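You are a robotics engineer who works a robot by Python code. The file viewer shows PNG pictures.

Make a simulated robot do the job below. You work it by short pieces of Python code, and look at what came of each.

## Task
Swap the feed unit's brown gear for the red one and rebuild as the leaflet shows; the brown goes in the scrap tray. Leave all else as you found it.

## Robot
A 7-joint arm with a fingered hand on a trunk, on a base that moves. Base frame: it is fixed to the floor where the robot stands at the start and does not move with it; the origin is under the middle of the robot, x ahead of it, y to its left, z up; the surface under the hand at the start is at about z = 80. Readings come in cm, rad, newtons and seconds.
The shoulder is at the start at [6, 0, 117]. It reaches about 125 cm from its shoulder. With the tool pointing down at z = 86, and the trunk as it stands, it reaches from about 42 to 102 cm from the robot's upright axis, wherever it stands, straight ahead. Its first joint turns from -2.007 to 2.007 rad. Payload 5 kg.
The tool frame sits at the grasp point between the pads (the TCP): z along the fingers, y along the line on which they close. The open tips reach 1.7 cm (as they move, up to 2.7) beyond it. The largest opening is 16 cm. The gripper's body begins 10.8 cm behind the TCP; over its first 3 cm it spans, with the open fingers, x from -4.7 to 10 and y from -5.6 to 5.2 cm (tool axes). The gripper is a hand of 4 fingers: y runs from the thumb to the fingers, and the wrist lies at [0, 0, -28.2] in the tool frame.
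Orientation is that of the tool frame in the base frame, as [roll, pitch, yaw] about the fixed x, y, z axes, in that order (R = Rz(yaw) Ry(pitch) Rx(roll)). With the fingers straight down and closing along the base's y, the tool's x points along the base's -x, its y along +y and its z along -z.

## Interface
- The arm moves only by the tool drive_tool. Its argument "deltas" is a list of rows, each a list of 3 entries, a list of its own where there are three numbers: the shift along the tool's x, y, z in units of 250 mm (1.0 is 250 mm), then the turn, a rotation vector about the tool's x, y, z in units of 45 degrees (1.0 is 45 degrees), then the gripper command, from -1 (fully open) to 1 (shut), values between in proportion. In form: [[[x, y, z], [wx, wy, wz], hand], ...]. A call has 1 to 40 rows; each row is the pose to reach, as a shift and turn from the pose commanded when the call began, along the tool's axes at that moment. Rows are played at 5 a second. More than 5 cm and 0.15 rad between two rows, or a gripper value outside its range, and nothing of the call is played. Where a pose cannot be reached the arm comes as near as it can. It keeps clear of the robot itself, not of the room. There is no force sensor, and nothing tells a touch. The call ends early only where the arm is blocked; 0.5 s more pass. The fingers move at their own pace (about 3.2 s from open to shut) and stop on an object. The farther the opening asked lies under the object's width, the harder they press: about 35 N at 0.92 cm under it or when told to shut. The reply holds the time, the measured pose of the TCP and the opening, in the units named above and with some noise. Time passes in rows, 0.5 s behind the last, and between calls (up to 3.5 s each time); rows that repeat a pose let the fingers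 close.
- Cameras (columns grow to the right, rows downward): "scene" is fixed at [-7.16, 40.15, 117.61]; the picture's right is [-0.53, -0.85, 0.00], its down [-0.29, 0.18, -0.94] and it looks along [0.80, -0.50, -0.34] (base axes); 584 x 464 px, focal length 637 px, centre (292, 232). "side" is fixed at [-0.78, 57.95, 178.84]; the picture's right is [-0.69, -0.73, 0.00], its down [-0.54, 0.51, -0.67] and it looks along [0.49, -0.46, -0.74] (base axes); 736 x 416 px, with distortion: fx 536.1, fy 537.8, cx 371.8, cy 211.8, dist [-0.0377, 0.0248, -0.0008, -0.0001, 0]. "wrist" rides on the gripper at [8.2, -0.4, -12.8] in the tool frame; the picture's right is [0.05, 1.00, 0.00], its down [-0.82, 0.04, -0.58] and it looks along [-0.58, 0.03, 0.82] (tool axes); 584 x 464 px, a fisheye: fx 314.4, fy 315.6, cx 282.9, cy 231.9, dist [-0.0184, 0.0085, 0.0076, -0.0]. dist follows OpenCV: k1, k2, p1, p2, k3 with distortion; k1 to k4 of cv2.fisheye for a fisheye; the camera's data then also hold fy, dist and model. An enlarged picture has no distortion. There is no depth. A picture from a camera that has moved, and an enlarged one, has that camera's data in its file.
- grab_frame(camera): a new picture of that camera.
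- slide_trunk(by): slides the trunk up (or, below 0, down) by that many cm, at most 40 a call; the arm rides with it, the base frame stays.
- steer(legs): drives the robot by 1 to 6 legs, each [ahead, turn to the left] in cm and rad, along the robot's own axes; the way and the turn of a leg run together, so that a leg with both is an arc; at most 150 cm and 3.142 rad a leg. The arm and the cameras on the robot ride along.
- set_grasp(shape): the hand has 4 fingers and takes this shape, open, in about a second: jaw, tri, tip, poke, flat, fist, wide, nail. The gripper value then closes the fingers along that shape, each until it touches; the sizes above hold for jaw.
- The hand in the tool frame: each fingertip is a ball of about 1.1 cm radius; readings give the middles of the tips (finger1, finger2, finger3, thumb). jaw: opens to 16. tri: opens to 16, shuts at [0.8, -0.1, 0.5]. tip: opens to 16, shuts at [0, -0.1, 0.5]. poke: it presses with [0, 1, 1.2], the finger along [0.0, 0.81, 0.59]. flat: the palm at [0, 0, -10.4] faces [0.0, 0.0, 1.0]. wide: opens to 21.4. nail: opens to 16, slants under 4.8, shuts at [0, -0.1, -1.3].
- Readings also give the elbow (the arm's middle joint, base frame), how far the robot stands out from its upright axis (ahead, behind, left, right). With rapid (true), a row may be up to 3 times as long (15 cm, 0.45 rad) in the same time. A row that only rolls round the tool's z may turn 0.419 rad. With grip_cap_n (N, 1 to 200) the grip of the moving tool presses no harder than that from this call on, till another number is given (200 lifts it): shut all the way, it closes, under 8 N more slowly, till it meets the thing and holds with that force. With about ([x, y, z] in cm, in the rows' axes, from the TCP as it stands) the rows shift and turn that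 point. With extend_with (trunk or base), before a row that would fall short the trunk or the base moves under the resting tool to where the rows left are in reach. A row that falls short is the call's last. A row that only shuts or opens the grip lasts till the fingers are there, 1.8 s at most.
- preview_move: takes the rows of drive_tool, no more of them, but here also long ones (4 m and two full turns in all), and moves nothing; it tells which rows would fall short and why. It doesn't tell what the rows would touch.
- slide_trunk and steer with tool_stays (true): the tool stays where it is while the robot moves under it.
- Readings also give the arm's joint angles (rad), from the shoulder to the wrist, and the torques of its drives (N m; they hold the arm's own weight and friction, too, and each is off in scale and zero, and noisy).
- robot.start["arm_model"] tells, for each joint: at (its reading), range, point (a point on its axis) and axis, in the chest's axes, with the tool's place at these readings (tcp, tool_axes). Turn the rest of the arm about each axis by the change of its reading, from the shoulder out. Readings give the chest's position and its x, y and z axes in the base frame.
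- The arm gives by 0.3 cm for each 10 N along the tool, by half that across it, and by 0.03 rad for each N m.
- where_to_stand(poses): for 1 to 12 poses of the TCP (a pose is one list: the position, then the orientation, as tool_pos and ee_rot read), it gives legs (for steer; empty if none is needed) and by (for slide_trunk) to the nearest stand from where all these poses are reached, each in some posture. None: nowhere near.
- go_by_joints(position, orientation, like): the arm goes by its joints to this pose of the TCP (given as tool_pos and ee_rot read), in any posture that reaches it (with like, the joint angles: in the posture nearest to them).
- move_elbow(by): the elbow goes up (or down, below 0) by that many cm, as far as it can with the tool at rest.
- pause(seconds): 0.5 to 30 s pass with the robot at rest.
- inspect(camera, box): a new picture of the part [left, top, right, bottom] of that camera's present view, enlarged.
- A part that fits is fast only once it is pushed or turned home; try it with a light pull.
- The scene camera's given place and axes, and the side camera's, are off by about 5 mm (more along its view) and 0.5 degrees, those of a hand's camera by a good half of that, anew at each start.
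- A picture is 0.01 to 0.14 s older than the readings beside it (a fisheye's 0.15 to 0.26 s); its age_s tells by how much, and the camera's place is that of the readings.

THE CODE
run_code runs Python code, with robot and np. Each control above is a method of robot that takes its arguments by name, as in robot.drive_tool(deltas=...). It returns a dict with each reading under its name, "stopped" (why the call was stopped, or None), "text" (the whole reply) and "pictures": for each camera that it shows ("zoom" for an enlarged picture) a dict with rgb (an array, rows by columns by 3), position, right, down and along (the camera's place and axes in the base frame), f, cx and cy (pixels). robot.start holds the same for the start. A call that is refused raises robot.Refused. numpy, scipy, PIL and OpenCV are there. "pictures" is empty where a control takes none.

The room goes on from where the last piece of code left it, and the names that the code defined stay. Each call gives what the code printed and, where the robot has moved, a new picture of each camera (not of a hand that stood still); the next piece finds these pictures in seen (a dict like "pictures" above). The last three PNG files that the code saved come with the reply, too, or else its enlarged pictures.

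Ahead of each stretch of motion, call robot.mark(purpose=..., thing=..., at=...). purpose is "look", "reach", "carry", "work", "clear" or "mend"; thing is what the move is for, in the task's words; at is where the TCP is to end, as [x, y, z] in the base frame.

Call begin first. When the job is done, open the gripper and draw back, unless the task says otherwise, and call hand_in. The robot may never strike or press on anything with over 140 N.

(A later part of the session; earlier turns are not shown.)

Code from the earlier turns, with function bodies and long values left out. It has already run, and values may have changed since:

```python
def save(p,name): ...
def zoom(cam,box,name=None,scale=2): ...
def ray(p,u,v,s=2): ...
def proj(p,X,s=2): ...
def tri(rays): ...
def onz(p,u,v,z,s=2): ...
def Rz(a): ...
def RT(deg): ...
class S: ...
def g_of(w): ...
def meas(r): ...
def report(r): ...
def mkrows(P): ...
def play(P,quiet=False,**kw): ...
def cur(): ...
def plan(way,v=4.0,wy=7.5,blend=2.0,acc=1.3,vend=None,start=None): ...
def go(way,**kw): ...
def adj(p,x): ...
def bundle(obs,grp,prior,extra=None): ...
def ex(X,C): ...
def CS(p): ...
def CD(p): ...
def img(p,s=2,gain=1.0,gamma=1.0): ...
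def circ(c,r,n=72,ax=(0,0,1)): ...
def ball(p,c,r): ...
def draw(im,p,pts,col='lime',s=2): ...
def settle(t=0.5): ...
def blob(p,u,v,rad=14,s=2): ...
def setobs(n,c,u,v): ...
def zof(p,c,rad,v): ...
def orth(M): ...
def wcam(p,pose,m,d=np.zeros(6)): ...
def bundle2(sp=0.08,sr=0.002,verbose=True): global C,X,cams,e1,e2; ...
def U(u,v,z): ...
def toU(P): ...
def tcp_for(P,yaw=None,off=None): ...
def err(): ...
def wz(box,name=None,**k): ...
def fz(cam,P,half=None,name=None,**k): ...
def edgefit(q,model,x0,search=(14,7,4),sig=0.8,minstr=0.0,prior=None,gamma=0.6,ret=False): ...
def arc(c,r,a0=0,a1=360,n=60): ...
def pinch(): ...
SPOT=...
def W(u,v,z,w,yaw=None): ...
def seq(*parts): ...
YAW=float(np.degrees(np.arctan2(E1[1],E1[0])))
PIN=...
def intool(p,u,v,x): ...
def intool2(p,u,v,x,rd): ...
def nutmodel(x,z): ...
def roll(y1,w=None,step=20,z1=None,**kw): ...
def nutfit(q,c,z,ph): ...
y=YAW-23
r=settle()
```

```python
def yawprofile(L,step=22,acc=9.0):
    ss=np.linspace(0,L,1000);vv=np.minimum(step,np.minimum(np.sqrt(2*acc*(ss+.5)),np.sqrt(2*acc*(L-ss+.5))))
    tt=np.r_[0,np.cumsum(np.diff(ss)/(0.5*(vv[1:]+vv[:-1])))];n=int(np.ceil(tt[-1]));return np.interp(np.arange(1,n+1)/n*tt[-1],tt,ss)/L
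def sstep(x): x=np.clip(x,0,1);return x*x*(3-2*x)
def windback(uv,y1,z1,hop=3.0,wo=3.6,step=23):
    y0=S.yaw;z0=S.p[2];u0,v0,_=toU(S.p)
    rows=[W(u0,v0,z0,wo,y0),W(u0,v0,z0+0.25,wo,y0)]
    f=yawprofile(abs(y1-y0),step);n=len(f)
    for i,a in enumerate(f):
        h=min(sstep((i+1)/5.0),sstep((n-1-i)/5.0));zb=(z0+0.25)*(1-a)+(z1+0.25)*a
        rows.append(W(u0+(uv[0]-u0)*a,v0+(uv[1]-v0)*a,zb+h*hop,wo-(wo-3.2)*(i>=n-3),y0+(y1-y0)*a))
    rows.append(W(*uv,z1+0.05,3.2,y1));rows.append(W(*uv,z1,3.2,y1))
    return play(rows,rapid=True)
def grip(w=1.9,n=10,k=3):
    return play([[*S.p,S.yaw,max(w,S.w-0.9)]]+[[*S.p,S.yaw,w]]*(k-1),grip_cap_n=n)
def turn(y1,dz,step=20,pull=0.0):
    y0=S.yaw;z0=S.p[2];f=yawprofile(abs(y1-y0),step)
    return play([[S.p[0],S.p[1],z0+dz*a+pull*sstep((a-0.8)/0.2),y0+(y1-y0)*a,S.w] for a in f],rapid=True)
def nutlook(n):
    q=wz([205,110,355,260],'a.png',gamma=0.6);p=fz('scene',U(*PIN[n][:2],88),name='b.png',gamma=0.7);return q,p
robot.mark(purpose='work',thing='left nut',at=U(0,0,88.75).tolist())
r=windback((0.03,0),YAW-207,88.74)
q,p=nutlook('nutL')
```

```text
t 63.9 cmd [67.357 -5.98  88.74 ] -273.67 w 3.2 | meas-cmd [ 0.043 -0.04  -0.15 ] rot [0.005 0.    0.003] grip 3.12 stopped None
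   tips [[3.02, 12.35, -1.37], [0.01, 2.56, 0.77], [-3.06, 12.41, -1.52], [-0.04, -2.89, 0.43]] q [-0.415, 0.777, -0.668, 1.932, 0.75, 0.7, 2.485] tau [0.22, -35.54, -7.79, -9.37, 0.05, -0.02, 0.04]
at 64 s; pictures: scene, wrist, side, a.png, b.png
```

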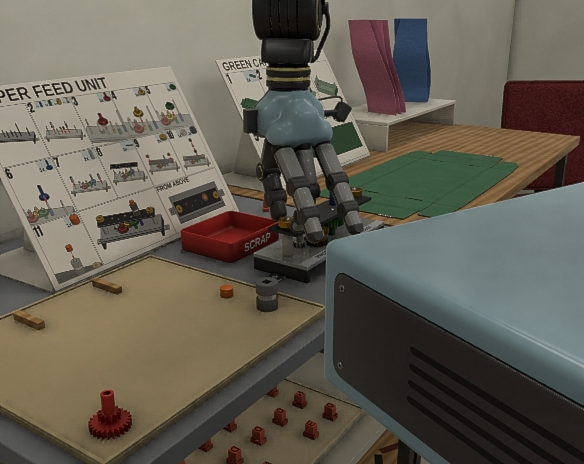

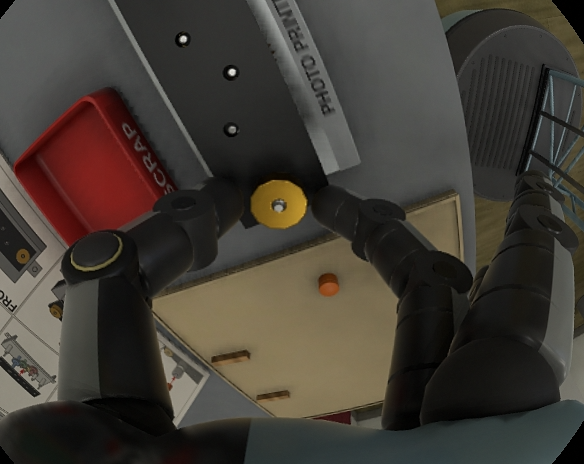

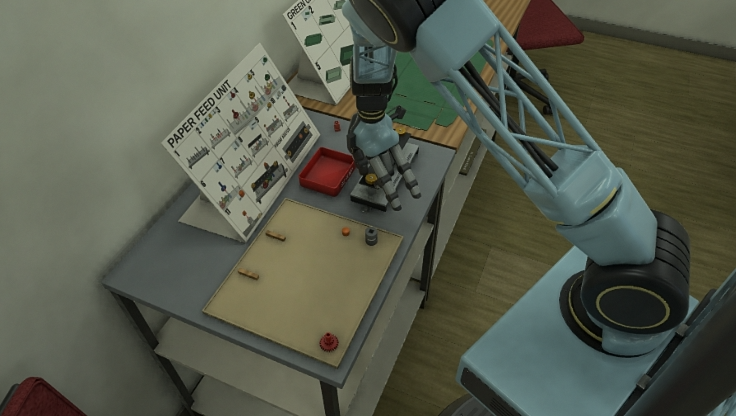

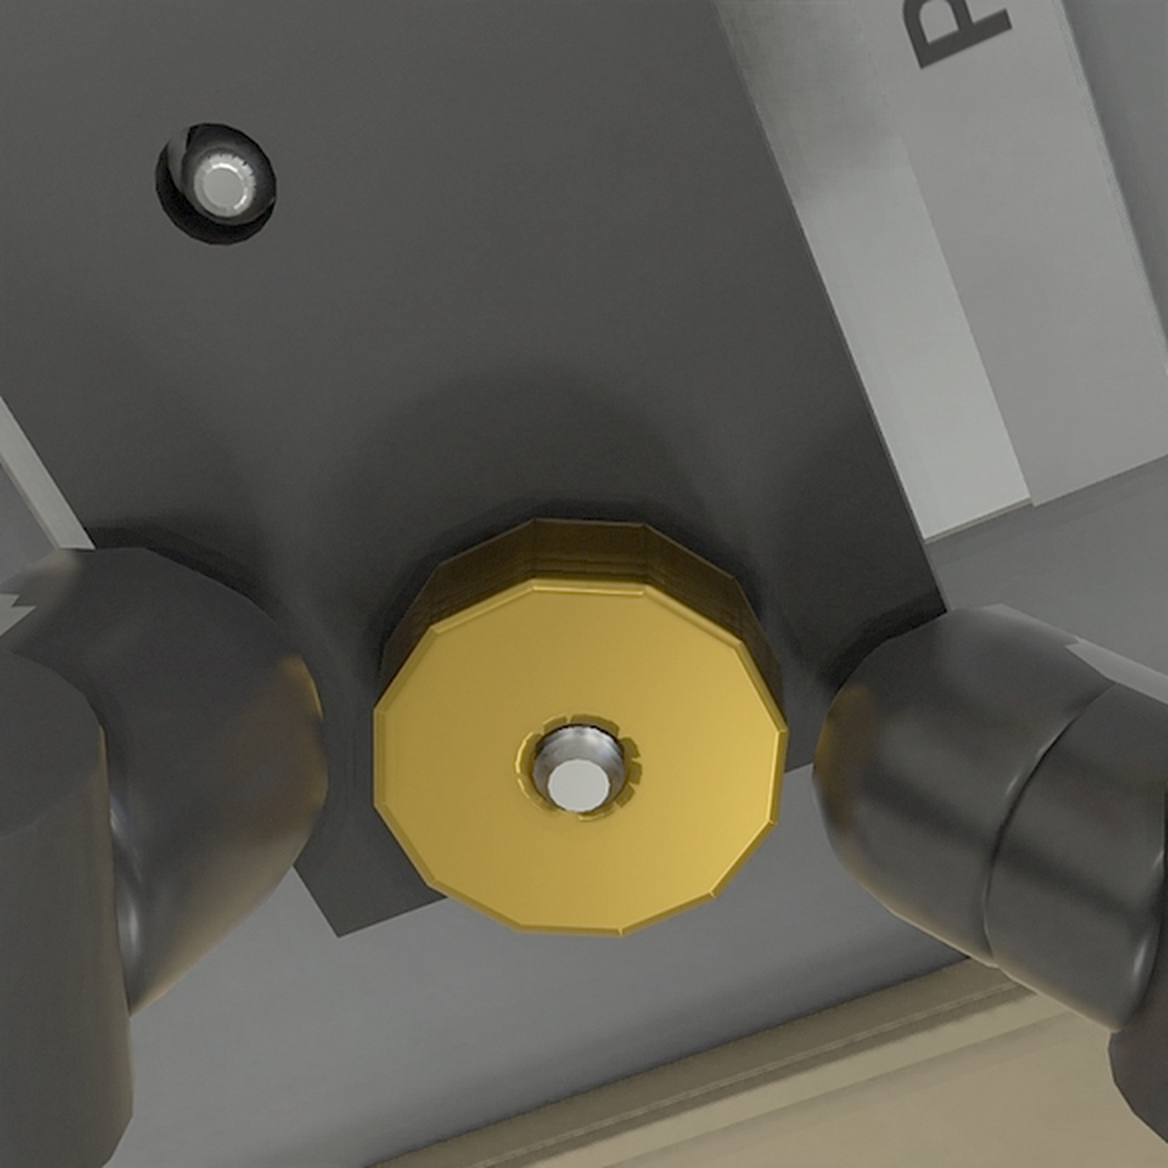

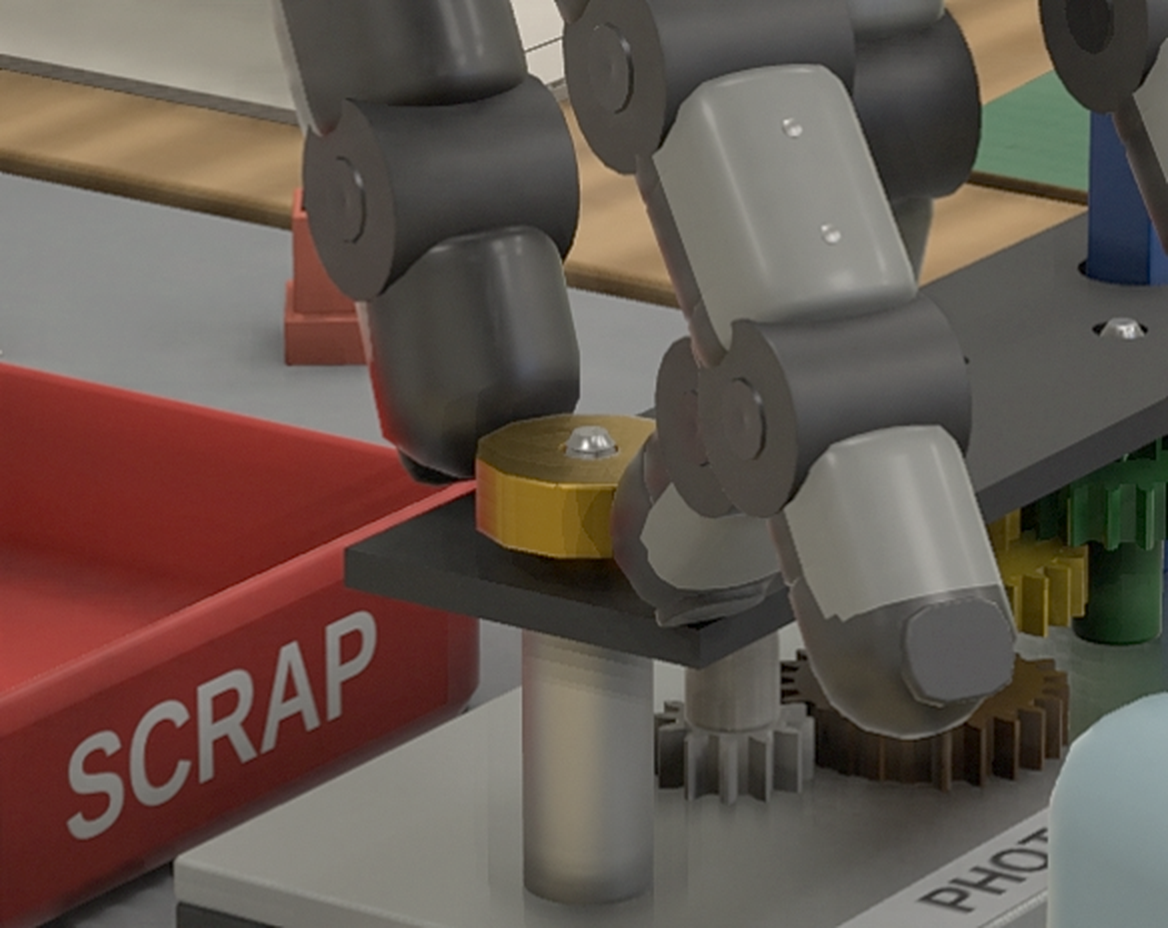

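```python
r=grip()
assert r['grip_width']<2.55 and r['fingertips'][0][1]<11,r['grip_width']
r=turn(YAW+157,0.1,pull=0.2)
q,p=nutlook('nutL')
```

```text
t 65.6 cmd [67.357 -5.98  88.74 ] -273.67 w 1.9 | meas-cmd [ 0.023 -0.05  -0.16 ] rot [0.005 0.    0.005] grip 2.45 stopped None
   tips [[2.98, 10.22, -0.03], [0.01, 2.12, 0.61], [-3.05, 10.5, 0.03], [0.05, -2.24, 0.36]] q [-0.415, 0.777, -0.668, 1.934, 0.75, 0.7, 2.482] tau [-0.97, -36.12, -9.11, -10.25, 0.39, -0.06, 0.11]
t 70.1 cmd [67.357 -5.98  89.04 ] 90.33 w 1.9 | meas-cmd [-0.037 -0.05  -0.06 ] rot [-0.002  0.002  0.001] grip 2.34 stopped None
   tips [[3.0, 9.43, 0.36], [0.01, 2.12, 0.61], [-2.91, 9.47, 0.36], [0.05, -2.31, 0.34]] q [0.735, 0.857, 0.852, 1.934, -0.918, 0.799, -2.503] tau [-0.79, -36.81, 12.89, -10.4, 0.16, -0.19, 0.06]
at 70 s; pictures: scene, wrist, side, a.png, b.png
```

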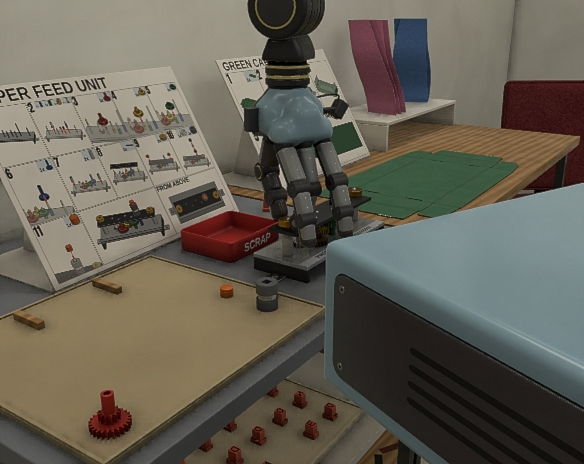

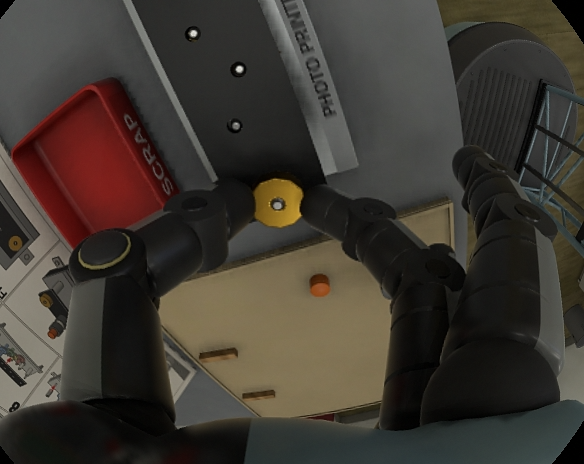

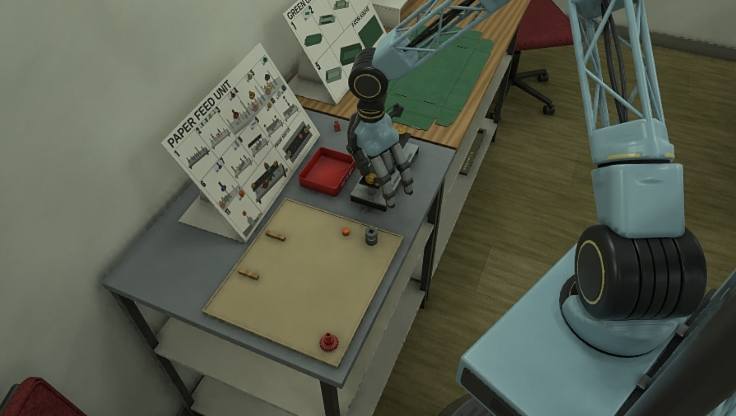

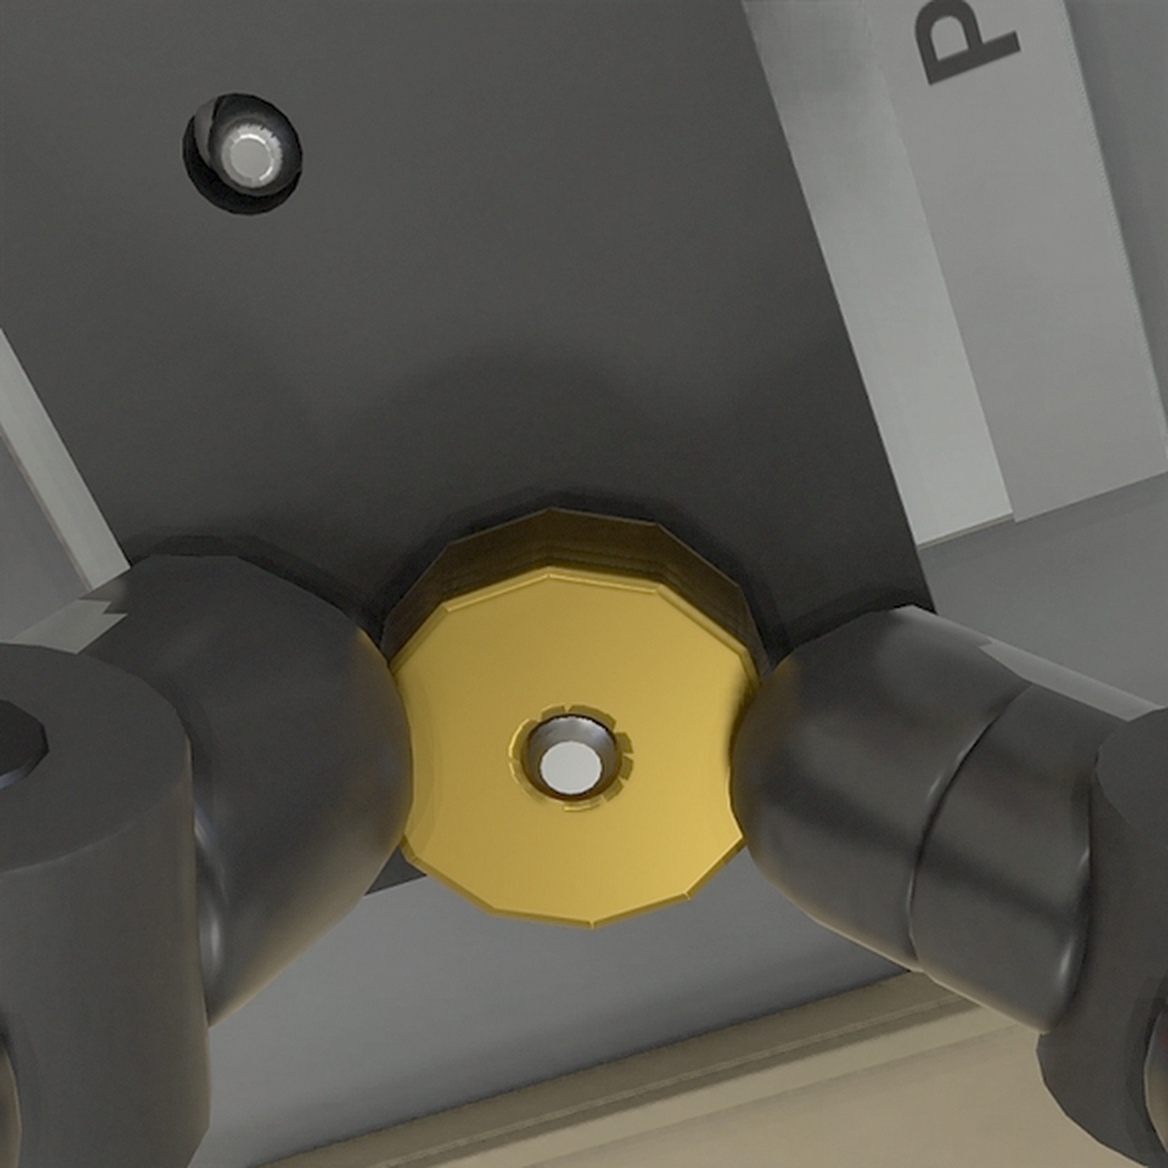

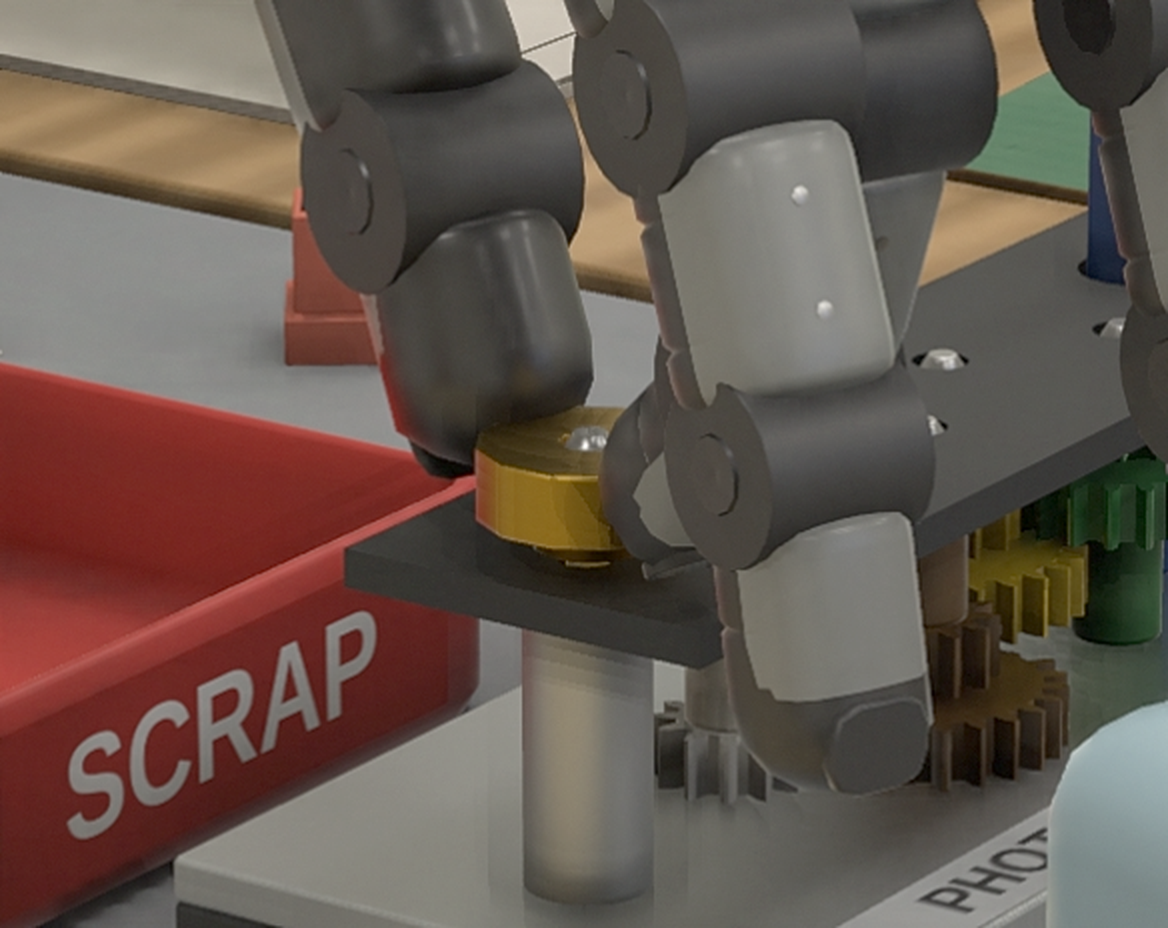

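```python
def nutz(n,z0,show=True):
    p=fz('scene',U(*PIN[n][:2],88));c=PIN[n]
    def model(x):
        return [arc(U(c[0],c[1],x[0]),1.37,135,195,25),arc(U(c[0],c[1],x[0]-0.9),1.37,135,195,25)]
    x,m,fr=edgefit(p,model,[z0],search=(8,4,2.5))
    if show:
        im=img(p,gamma=0.7)
        for a in model(x): draw(im,p,a)
        im.save('b.png')
    return round(x[0],3),round(m,2),round(fr,2)
print('before',nutz('nutL',88.37))
r=windback((0.03,0),YAW-210,88.74)
r=grip()
assert r['grip_width']<2.6 and r['fingertips'][0][1]<11,r['grip_width']
r=turn(YAW+157,0.1,pull=0.2)
print('after',nutz('nutL',88.47));q=wz([205,110,355,260],'a.png',gamma=0.6)
```

```text
before (np.float64(88.366), 0.26, 0.96)
t 75.9 cmd [67.357 -5.98  88.74 ] -276.67 w 3.2 | meas-cmd [ 0.193 -0.11  -0.08 ] rot [-0.003  0.001 -0.001] grip 3.12 stopped None
   tips [[2.96, 11.7, -0.83], [0.05, 2.59, 0.65], [-2.98, 11.82, -0.94], [0.04, -2.78, 0.45]] q [-0.384, 0.763, -0.625, 1.93, 0.695, 0.677, 2.587] tau [-1.24, -35.32, -8.22, -8.57, 0.14, -0.07, 0.13]
t 77.0 cmd [67.357 -5.98  88.74 ] -276.67 w 1.9 | meas-cmd [ 0.183 -0.09  -0.16 ] rot [-0.003  0.003  0.001] grip 2.5 stopped None
   tips [[2.98, 10.92, -0.21], [0.0, 2.13, 0.58], [-2.97, 10.89, -0.2], [0.0, -2.21, 0.3]] q [-0.384, 0.763, -0.623, 1.93, 0.695, 0.677, 2.585] tau [-0.34, -36.02, -7.74, -11.78, 0.75, -0.37, -0.14]
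t 81.4 cmd [67.357 -5.98  89.04 ] 90.33 w 1.9 | meas-cmd [ 0.023  0.03  -0.17 ] rot [-0.001 -0.001  0.002] grip 2.36 stopped None
   tips [[3.01, 10.85, -0.09], [0.0, 2.13, 0.58], [-2.97, 10.19, 0.36], [0.03, -2.29, 0.38]] q [0.759, 0.881, 0.89, 1.936, -0.96, 0.822, -2.471] tau [-0.32, -37.49, 11.74, -9.9, -0.02, 0.21, 0.09]
after (np.float64(88.468), 0.25, 0.94)
at 81 s; pictures: scene, wrist, side, b.png, a.png
```

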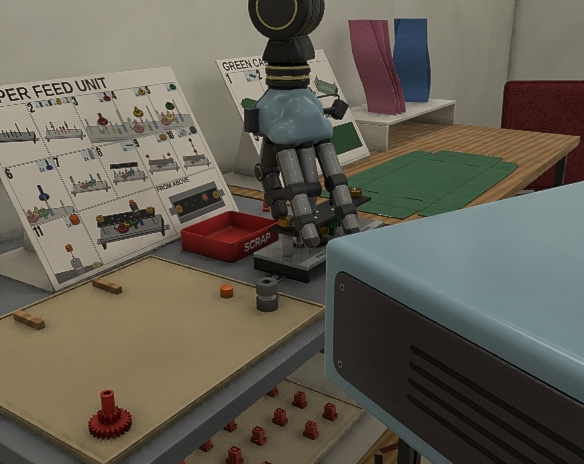

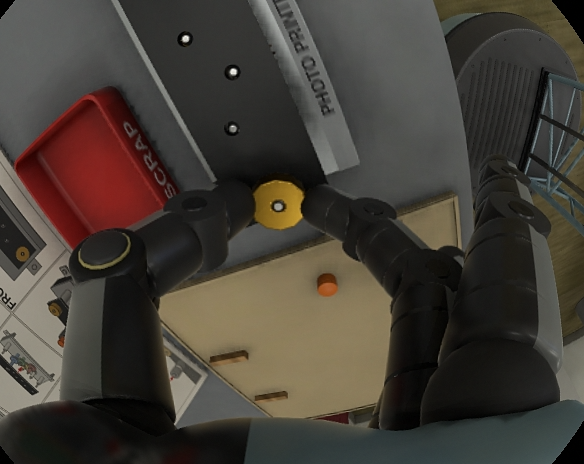

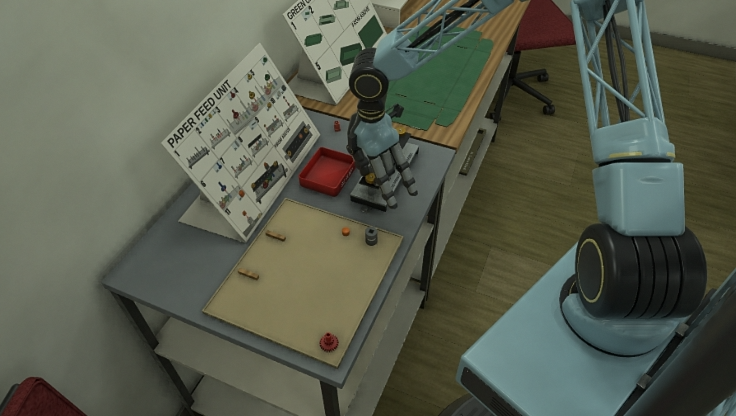

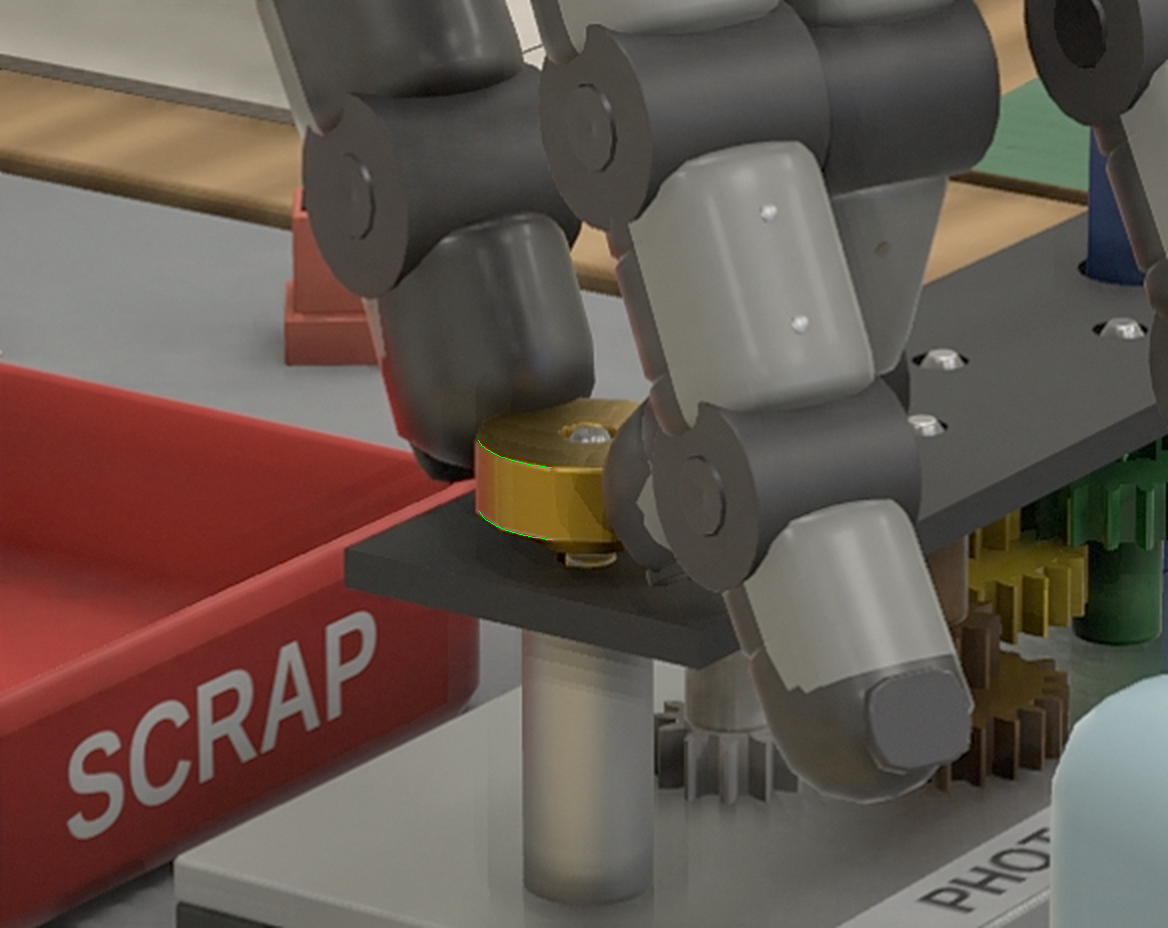

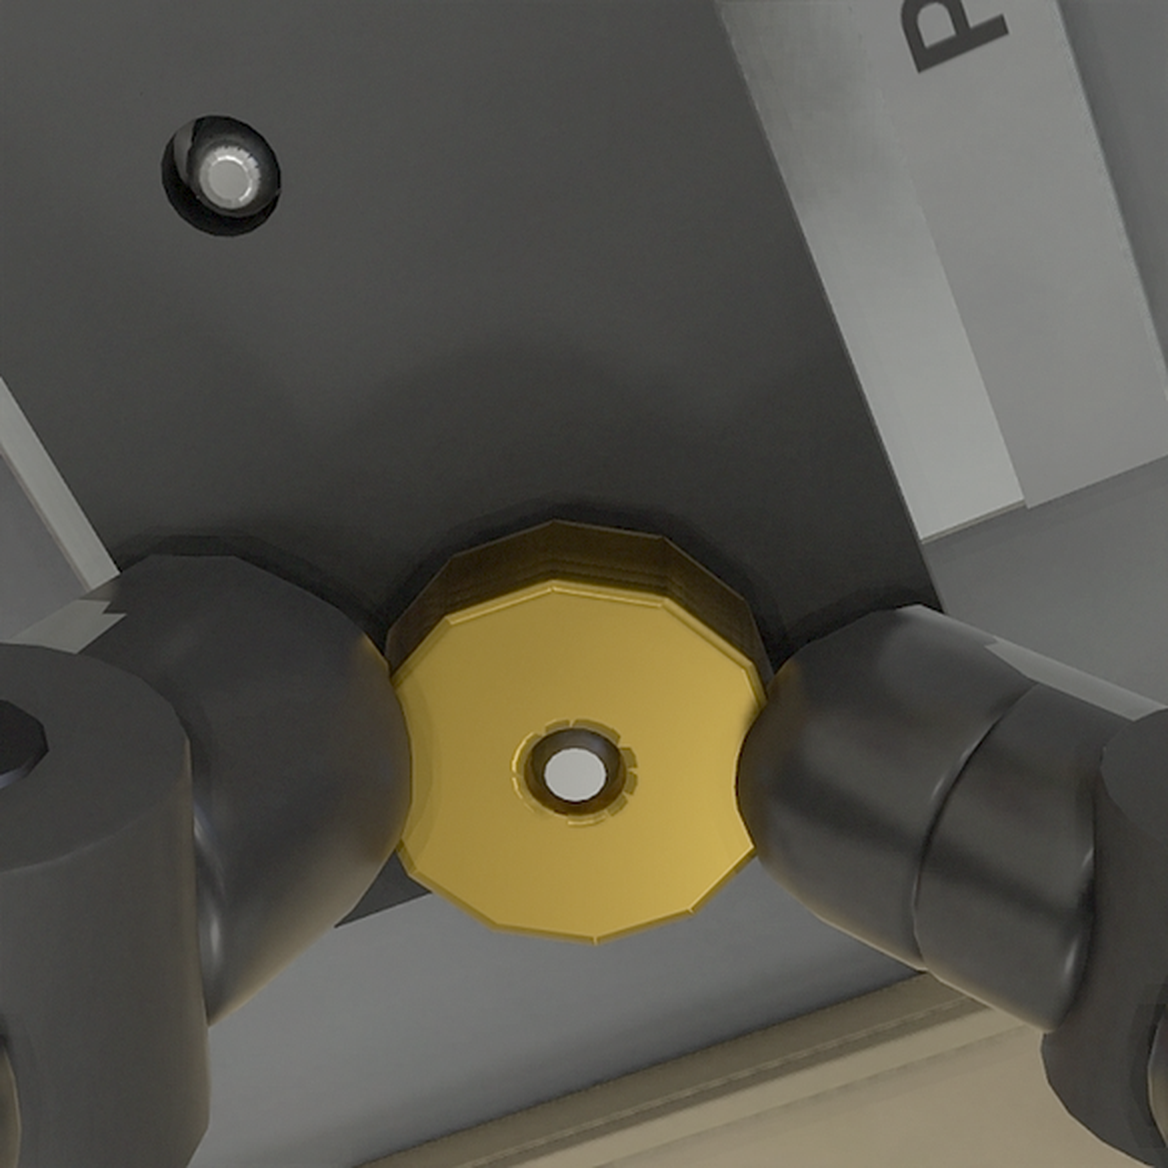

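```python
zn=88.468;turns=2.9
for i in range(2):
    r=windback((0.03,0),YAW-210,max(88.74,zn+0.25))
    r=grip()
    assert r['grip_width']<2.65 and r['fingertips'][0][1]<11.3,r['grip_width']
    r=turn(YAW+157,0.1,pull=0.2);turns+=1
    z2,m,fr=nutz('nutL',zn+0.12);print('turns',turns,'z',z2,m,fr)
    dz=z2-zn;zn=z2
    if abs(dz-0.1)>0.025 or fr<0.8: break
q=wz([205,110,355,260],'a.png',gamma=0.6)
```

```text
t 86.9 cmd [67.357 -5.98  88.74 ] -276.67 w 3.2 | meas-cmd [ 0.013 -0.07   0.19 ] rot [0.001 0.001 0.001] grip 3.11 stopped None
   tips [[3.01, 12.28, -1.33], [-0.04, 2.63, 0.62], [-3.01, 12.48, -1.45], [0.02, -2.89, 0.39]] q [-0.33, 0.735, -0.553, 1.934, 0.627, 0.653, 2.639] tau [-0.64, -35.76, -7.5, -10.82, 0.21, 0.02, -0.05]
t 88.6 cmd [67.357 -5.98  88.74 ] -276.67 w 1.9 | meas-cmd [0.053 0.02  0.   ] rot [ 0.004 -0.001  0.001] grip 2.46 stopped None
   tips [[2.94, 10.09, 0.18], [0.0, 2.02, 0.66], [-2.97, 10.04, 0.28], [-0.03, -2.36, 0.33]] q [-0.33, 0.735, -0.552, 1.934, 0.627, 0.651, 2.635] tau [-0.91, -34.39, -6.26, -10.38, 0.3, 0.23, 0.19]
t 93.1 cmd [67.357 -5.98  89.04 ] 90.33 w 1.9 | meas-cmd [ 0.073  0.1   -0.04 ] rot [-0.003  0.001  0.006] grip 2.31 stopped None
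   tips [[3.07, 9.4, 0.48], [0.0, 2.02, 0.66], [-3.02, 9.39, 0.43], [-0.02, -2.4, 0.38]] q [0.791, 0.909, 0.939, 1.936, -1.007, 0.859, -2.445] tau [-0.58, -36.95, 11.56, -9.2, -0.03, 0.24, 0.21]
turns 3.9 z 88.568 0.26 0.96
t 98.8 cmd [67.357 -5.98  88.818] -276.67 w 3.2 | meas-cmd [ 0.103 -0.01  -0.048] rot [ 0.002 -0.001  0.003] grip 3.15 stopped None
   tips [[3.0, 12.4, -1.5], [0.0, 2.6, 0.6], [-2.91, 12.32, -1.33], [0.08, -2.78, 0.42]] q [-0.3, 0.721, -0.511, 1.936, 0.585, 0.634, 2.667] tau [-0.15, -35.64, -5.22, -9.19, -0.07, 0.26, -0.06]
t 100.5 cmd [67.357 -5.98  88.818] -276.67 w 1.9 | meas-cmd [ 0.083 -0.01  -0.068] rot [ 0.002 -0.001  0.004] grip 2.46 stopped None
   tips [[2.91, 10.22, 0.1], [0.01, 2.12, 0.57], [-3.03, 10.6, -0.03], [0.02, -2.29, 0.22]] q [-0.298, 0.721, -0.511, 1.936, 0.585, 0.634, 2.665] tau [0.25, -36.87, -7.04, -10.31, 0.39, -0.1, 0.2]
t 105.2 cmd [67.357 -5.98  89.118] 90.33 w 1.9 | meas-cmd [ 0.053  0.14  -0.148] rot [ 0.    -0.002  0.001] grip 2.39 stopped None
   tips [[3.02, 9.36, 0.52], [0.01, 2.12, 0.57], [-3.04, 9.52, 0.41], [0.02, -2.29, 0.22]] q [0.817, 0.934, 0.981, 1.937, -1.037, 0.887, -2.421] tau [-1.32, -35.77, 11.69, -9.31, 0.43, 0.12, 0.23]
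turns 4.9 z 88.74 0.25 0.98
at 105 s; pictures: scene, wrist, side, b.png, a.png
```

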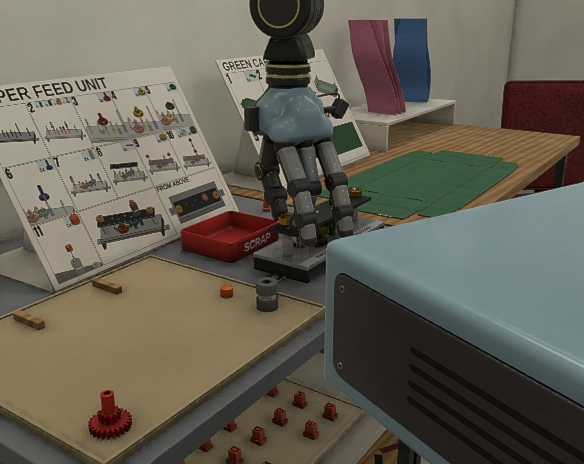

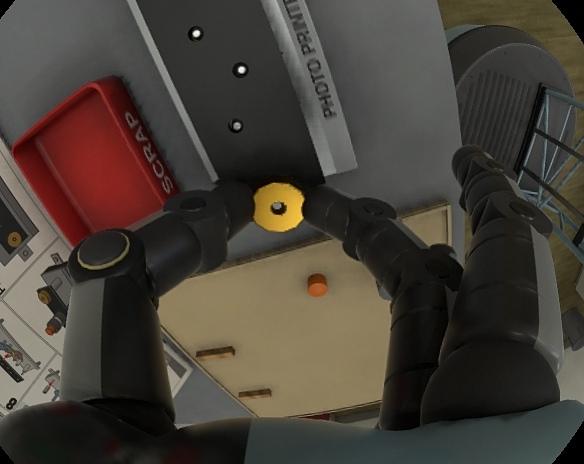

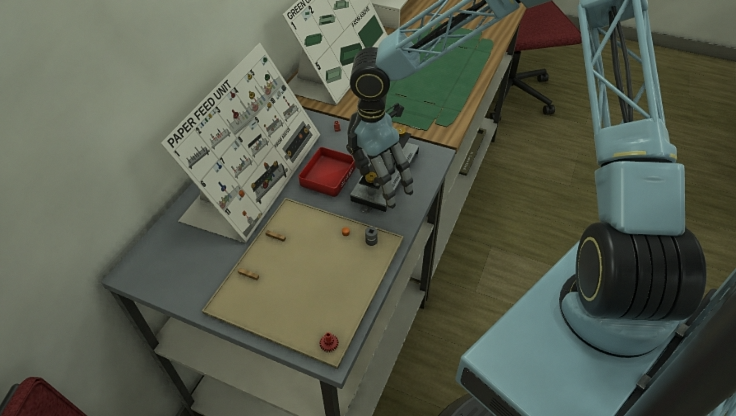

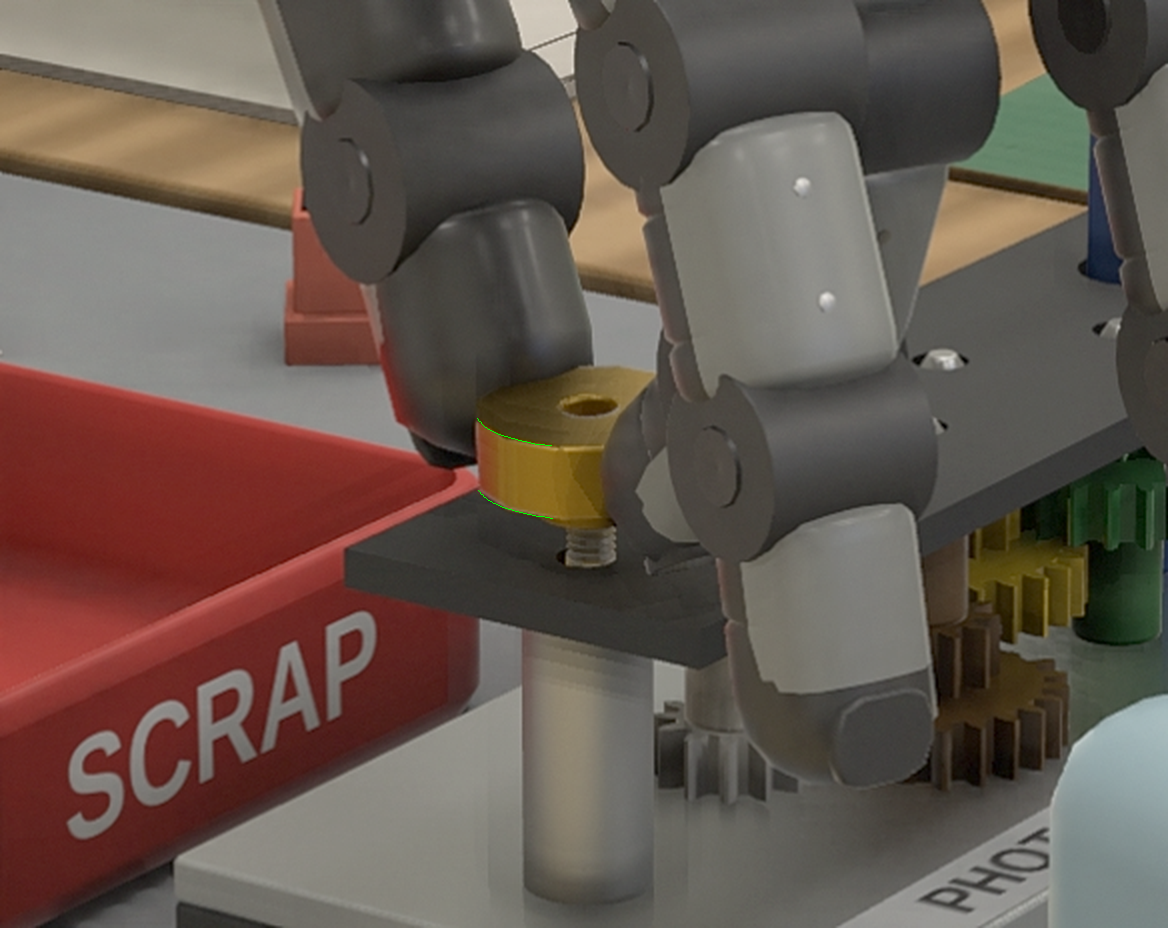

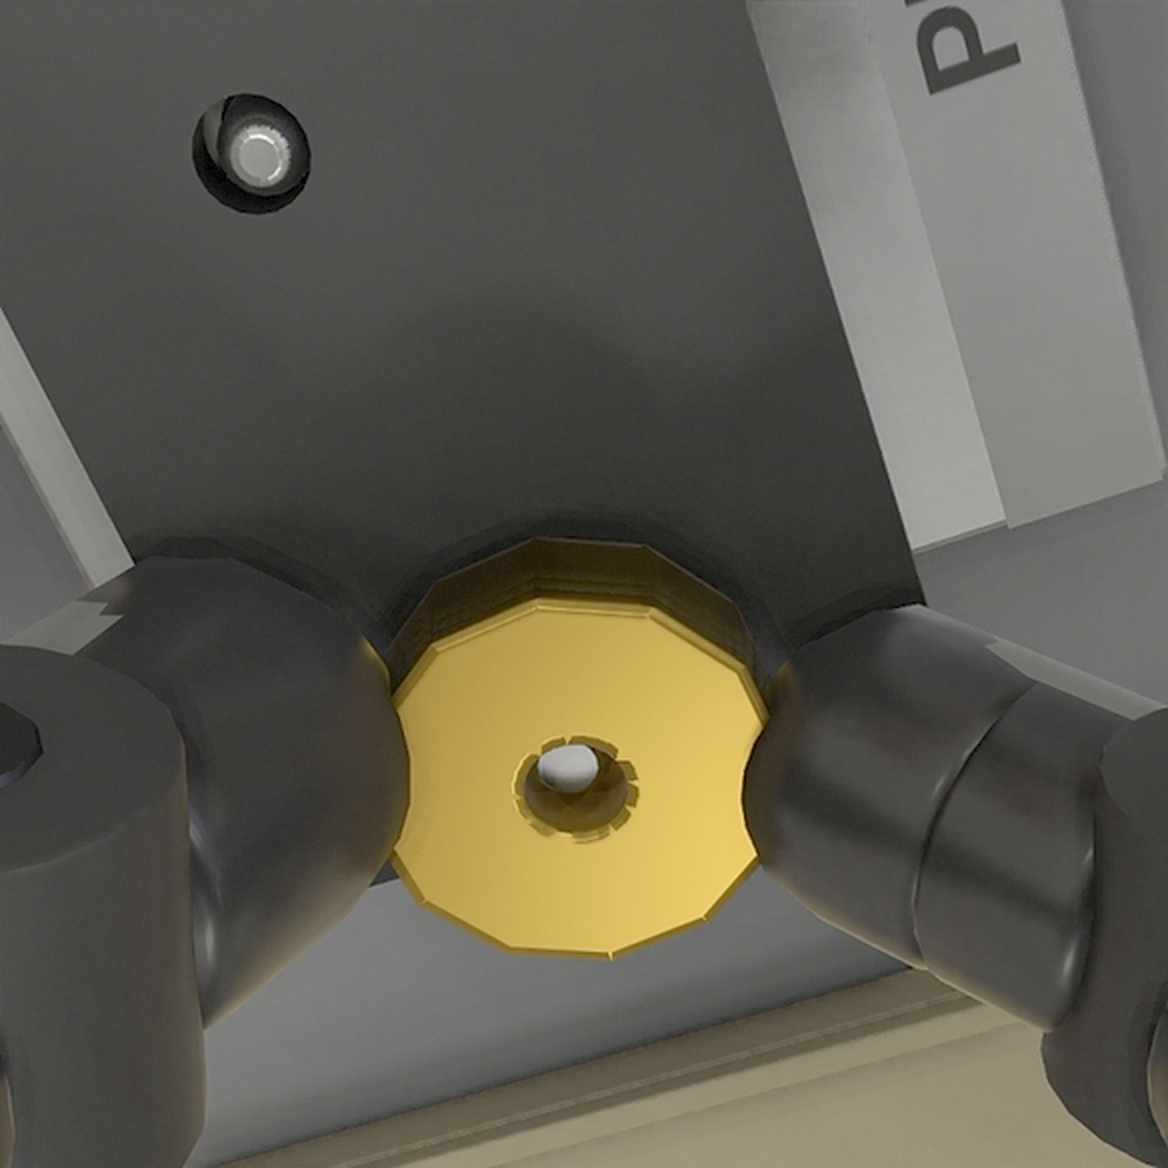

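```python
SPOT['nutL'],SPOT['nutR']=(-16.9,-5.5),(-20.8,-5.5)
robot.mark(purpose='carry',thing='left nut',at=U(*SPOT['nutL'],82.7).tolist())
r=go([[*(S.p+[0,0,2.2]),S.yaw,1.9]],v=0.8,acc=0.4)
q,p=nutlook('nutL')
```

```text
t 106.5 cmd [67.357 -5.98  91.318] 90.33 w 1.9 | meas-cmd [ 0.063 -0.     0.052] rot [ 0.    -0.002 -0.001] grip 2.39 stopped None
   tips [[3.02, 9.36, 0.52], [0.01, 2.12, 0.57], [-3.04, 9.52, 0.41], [0.02, -2.29, 0.22]] q [0.834, 0.908, 1.009, 1.934, -1.0, 0.911, -2.443] tau [-1.54, -32.65, 12.67, -7.3, -0.02, 0.36, -0.07]
at 107 s; pictures: scene, wrist, side, a.png, b.png
```

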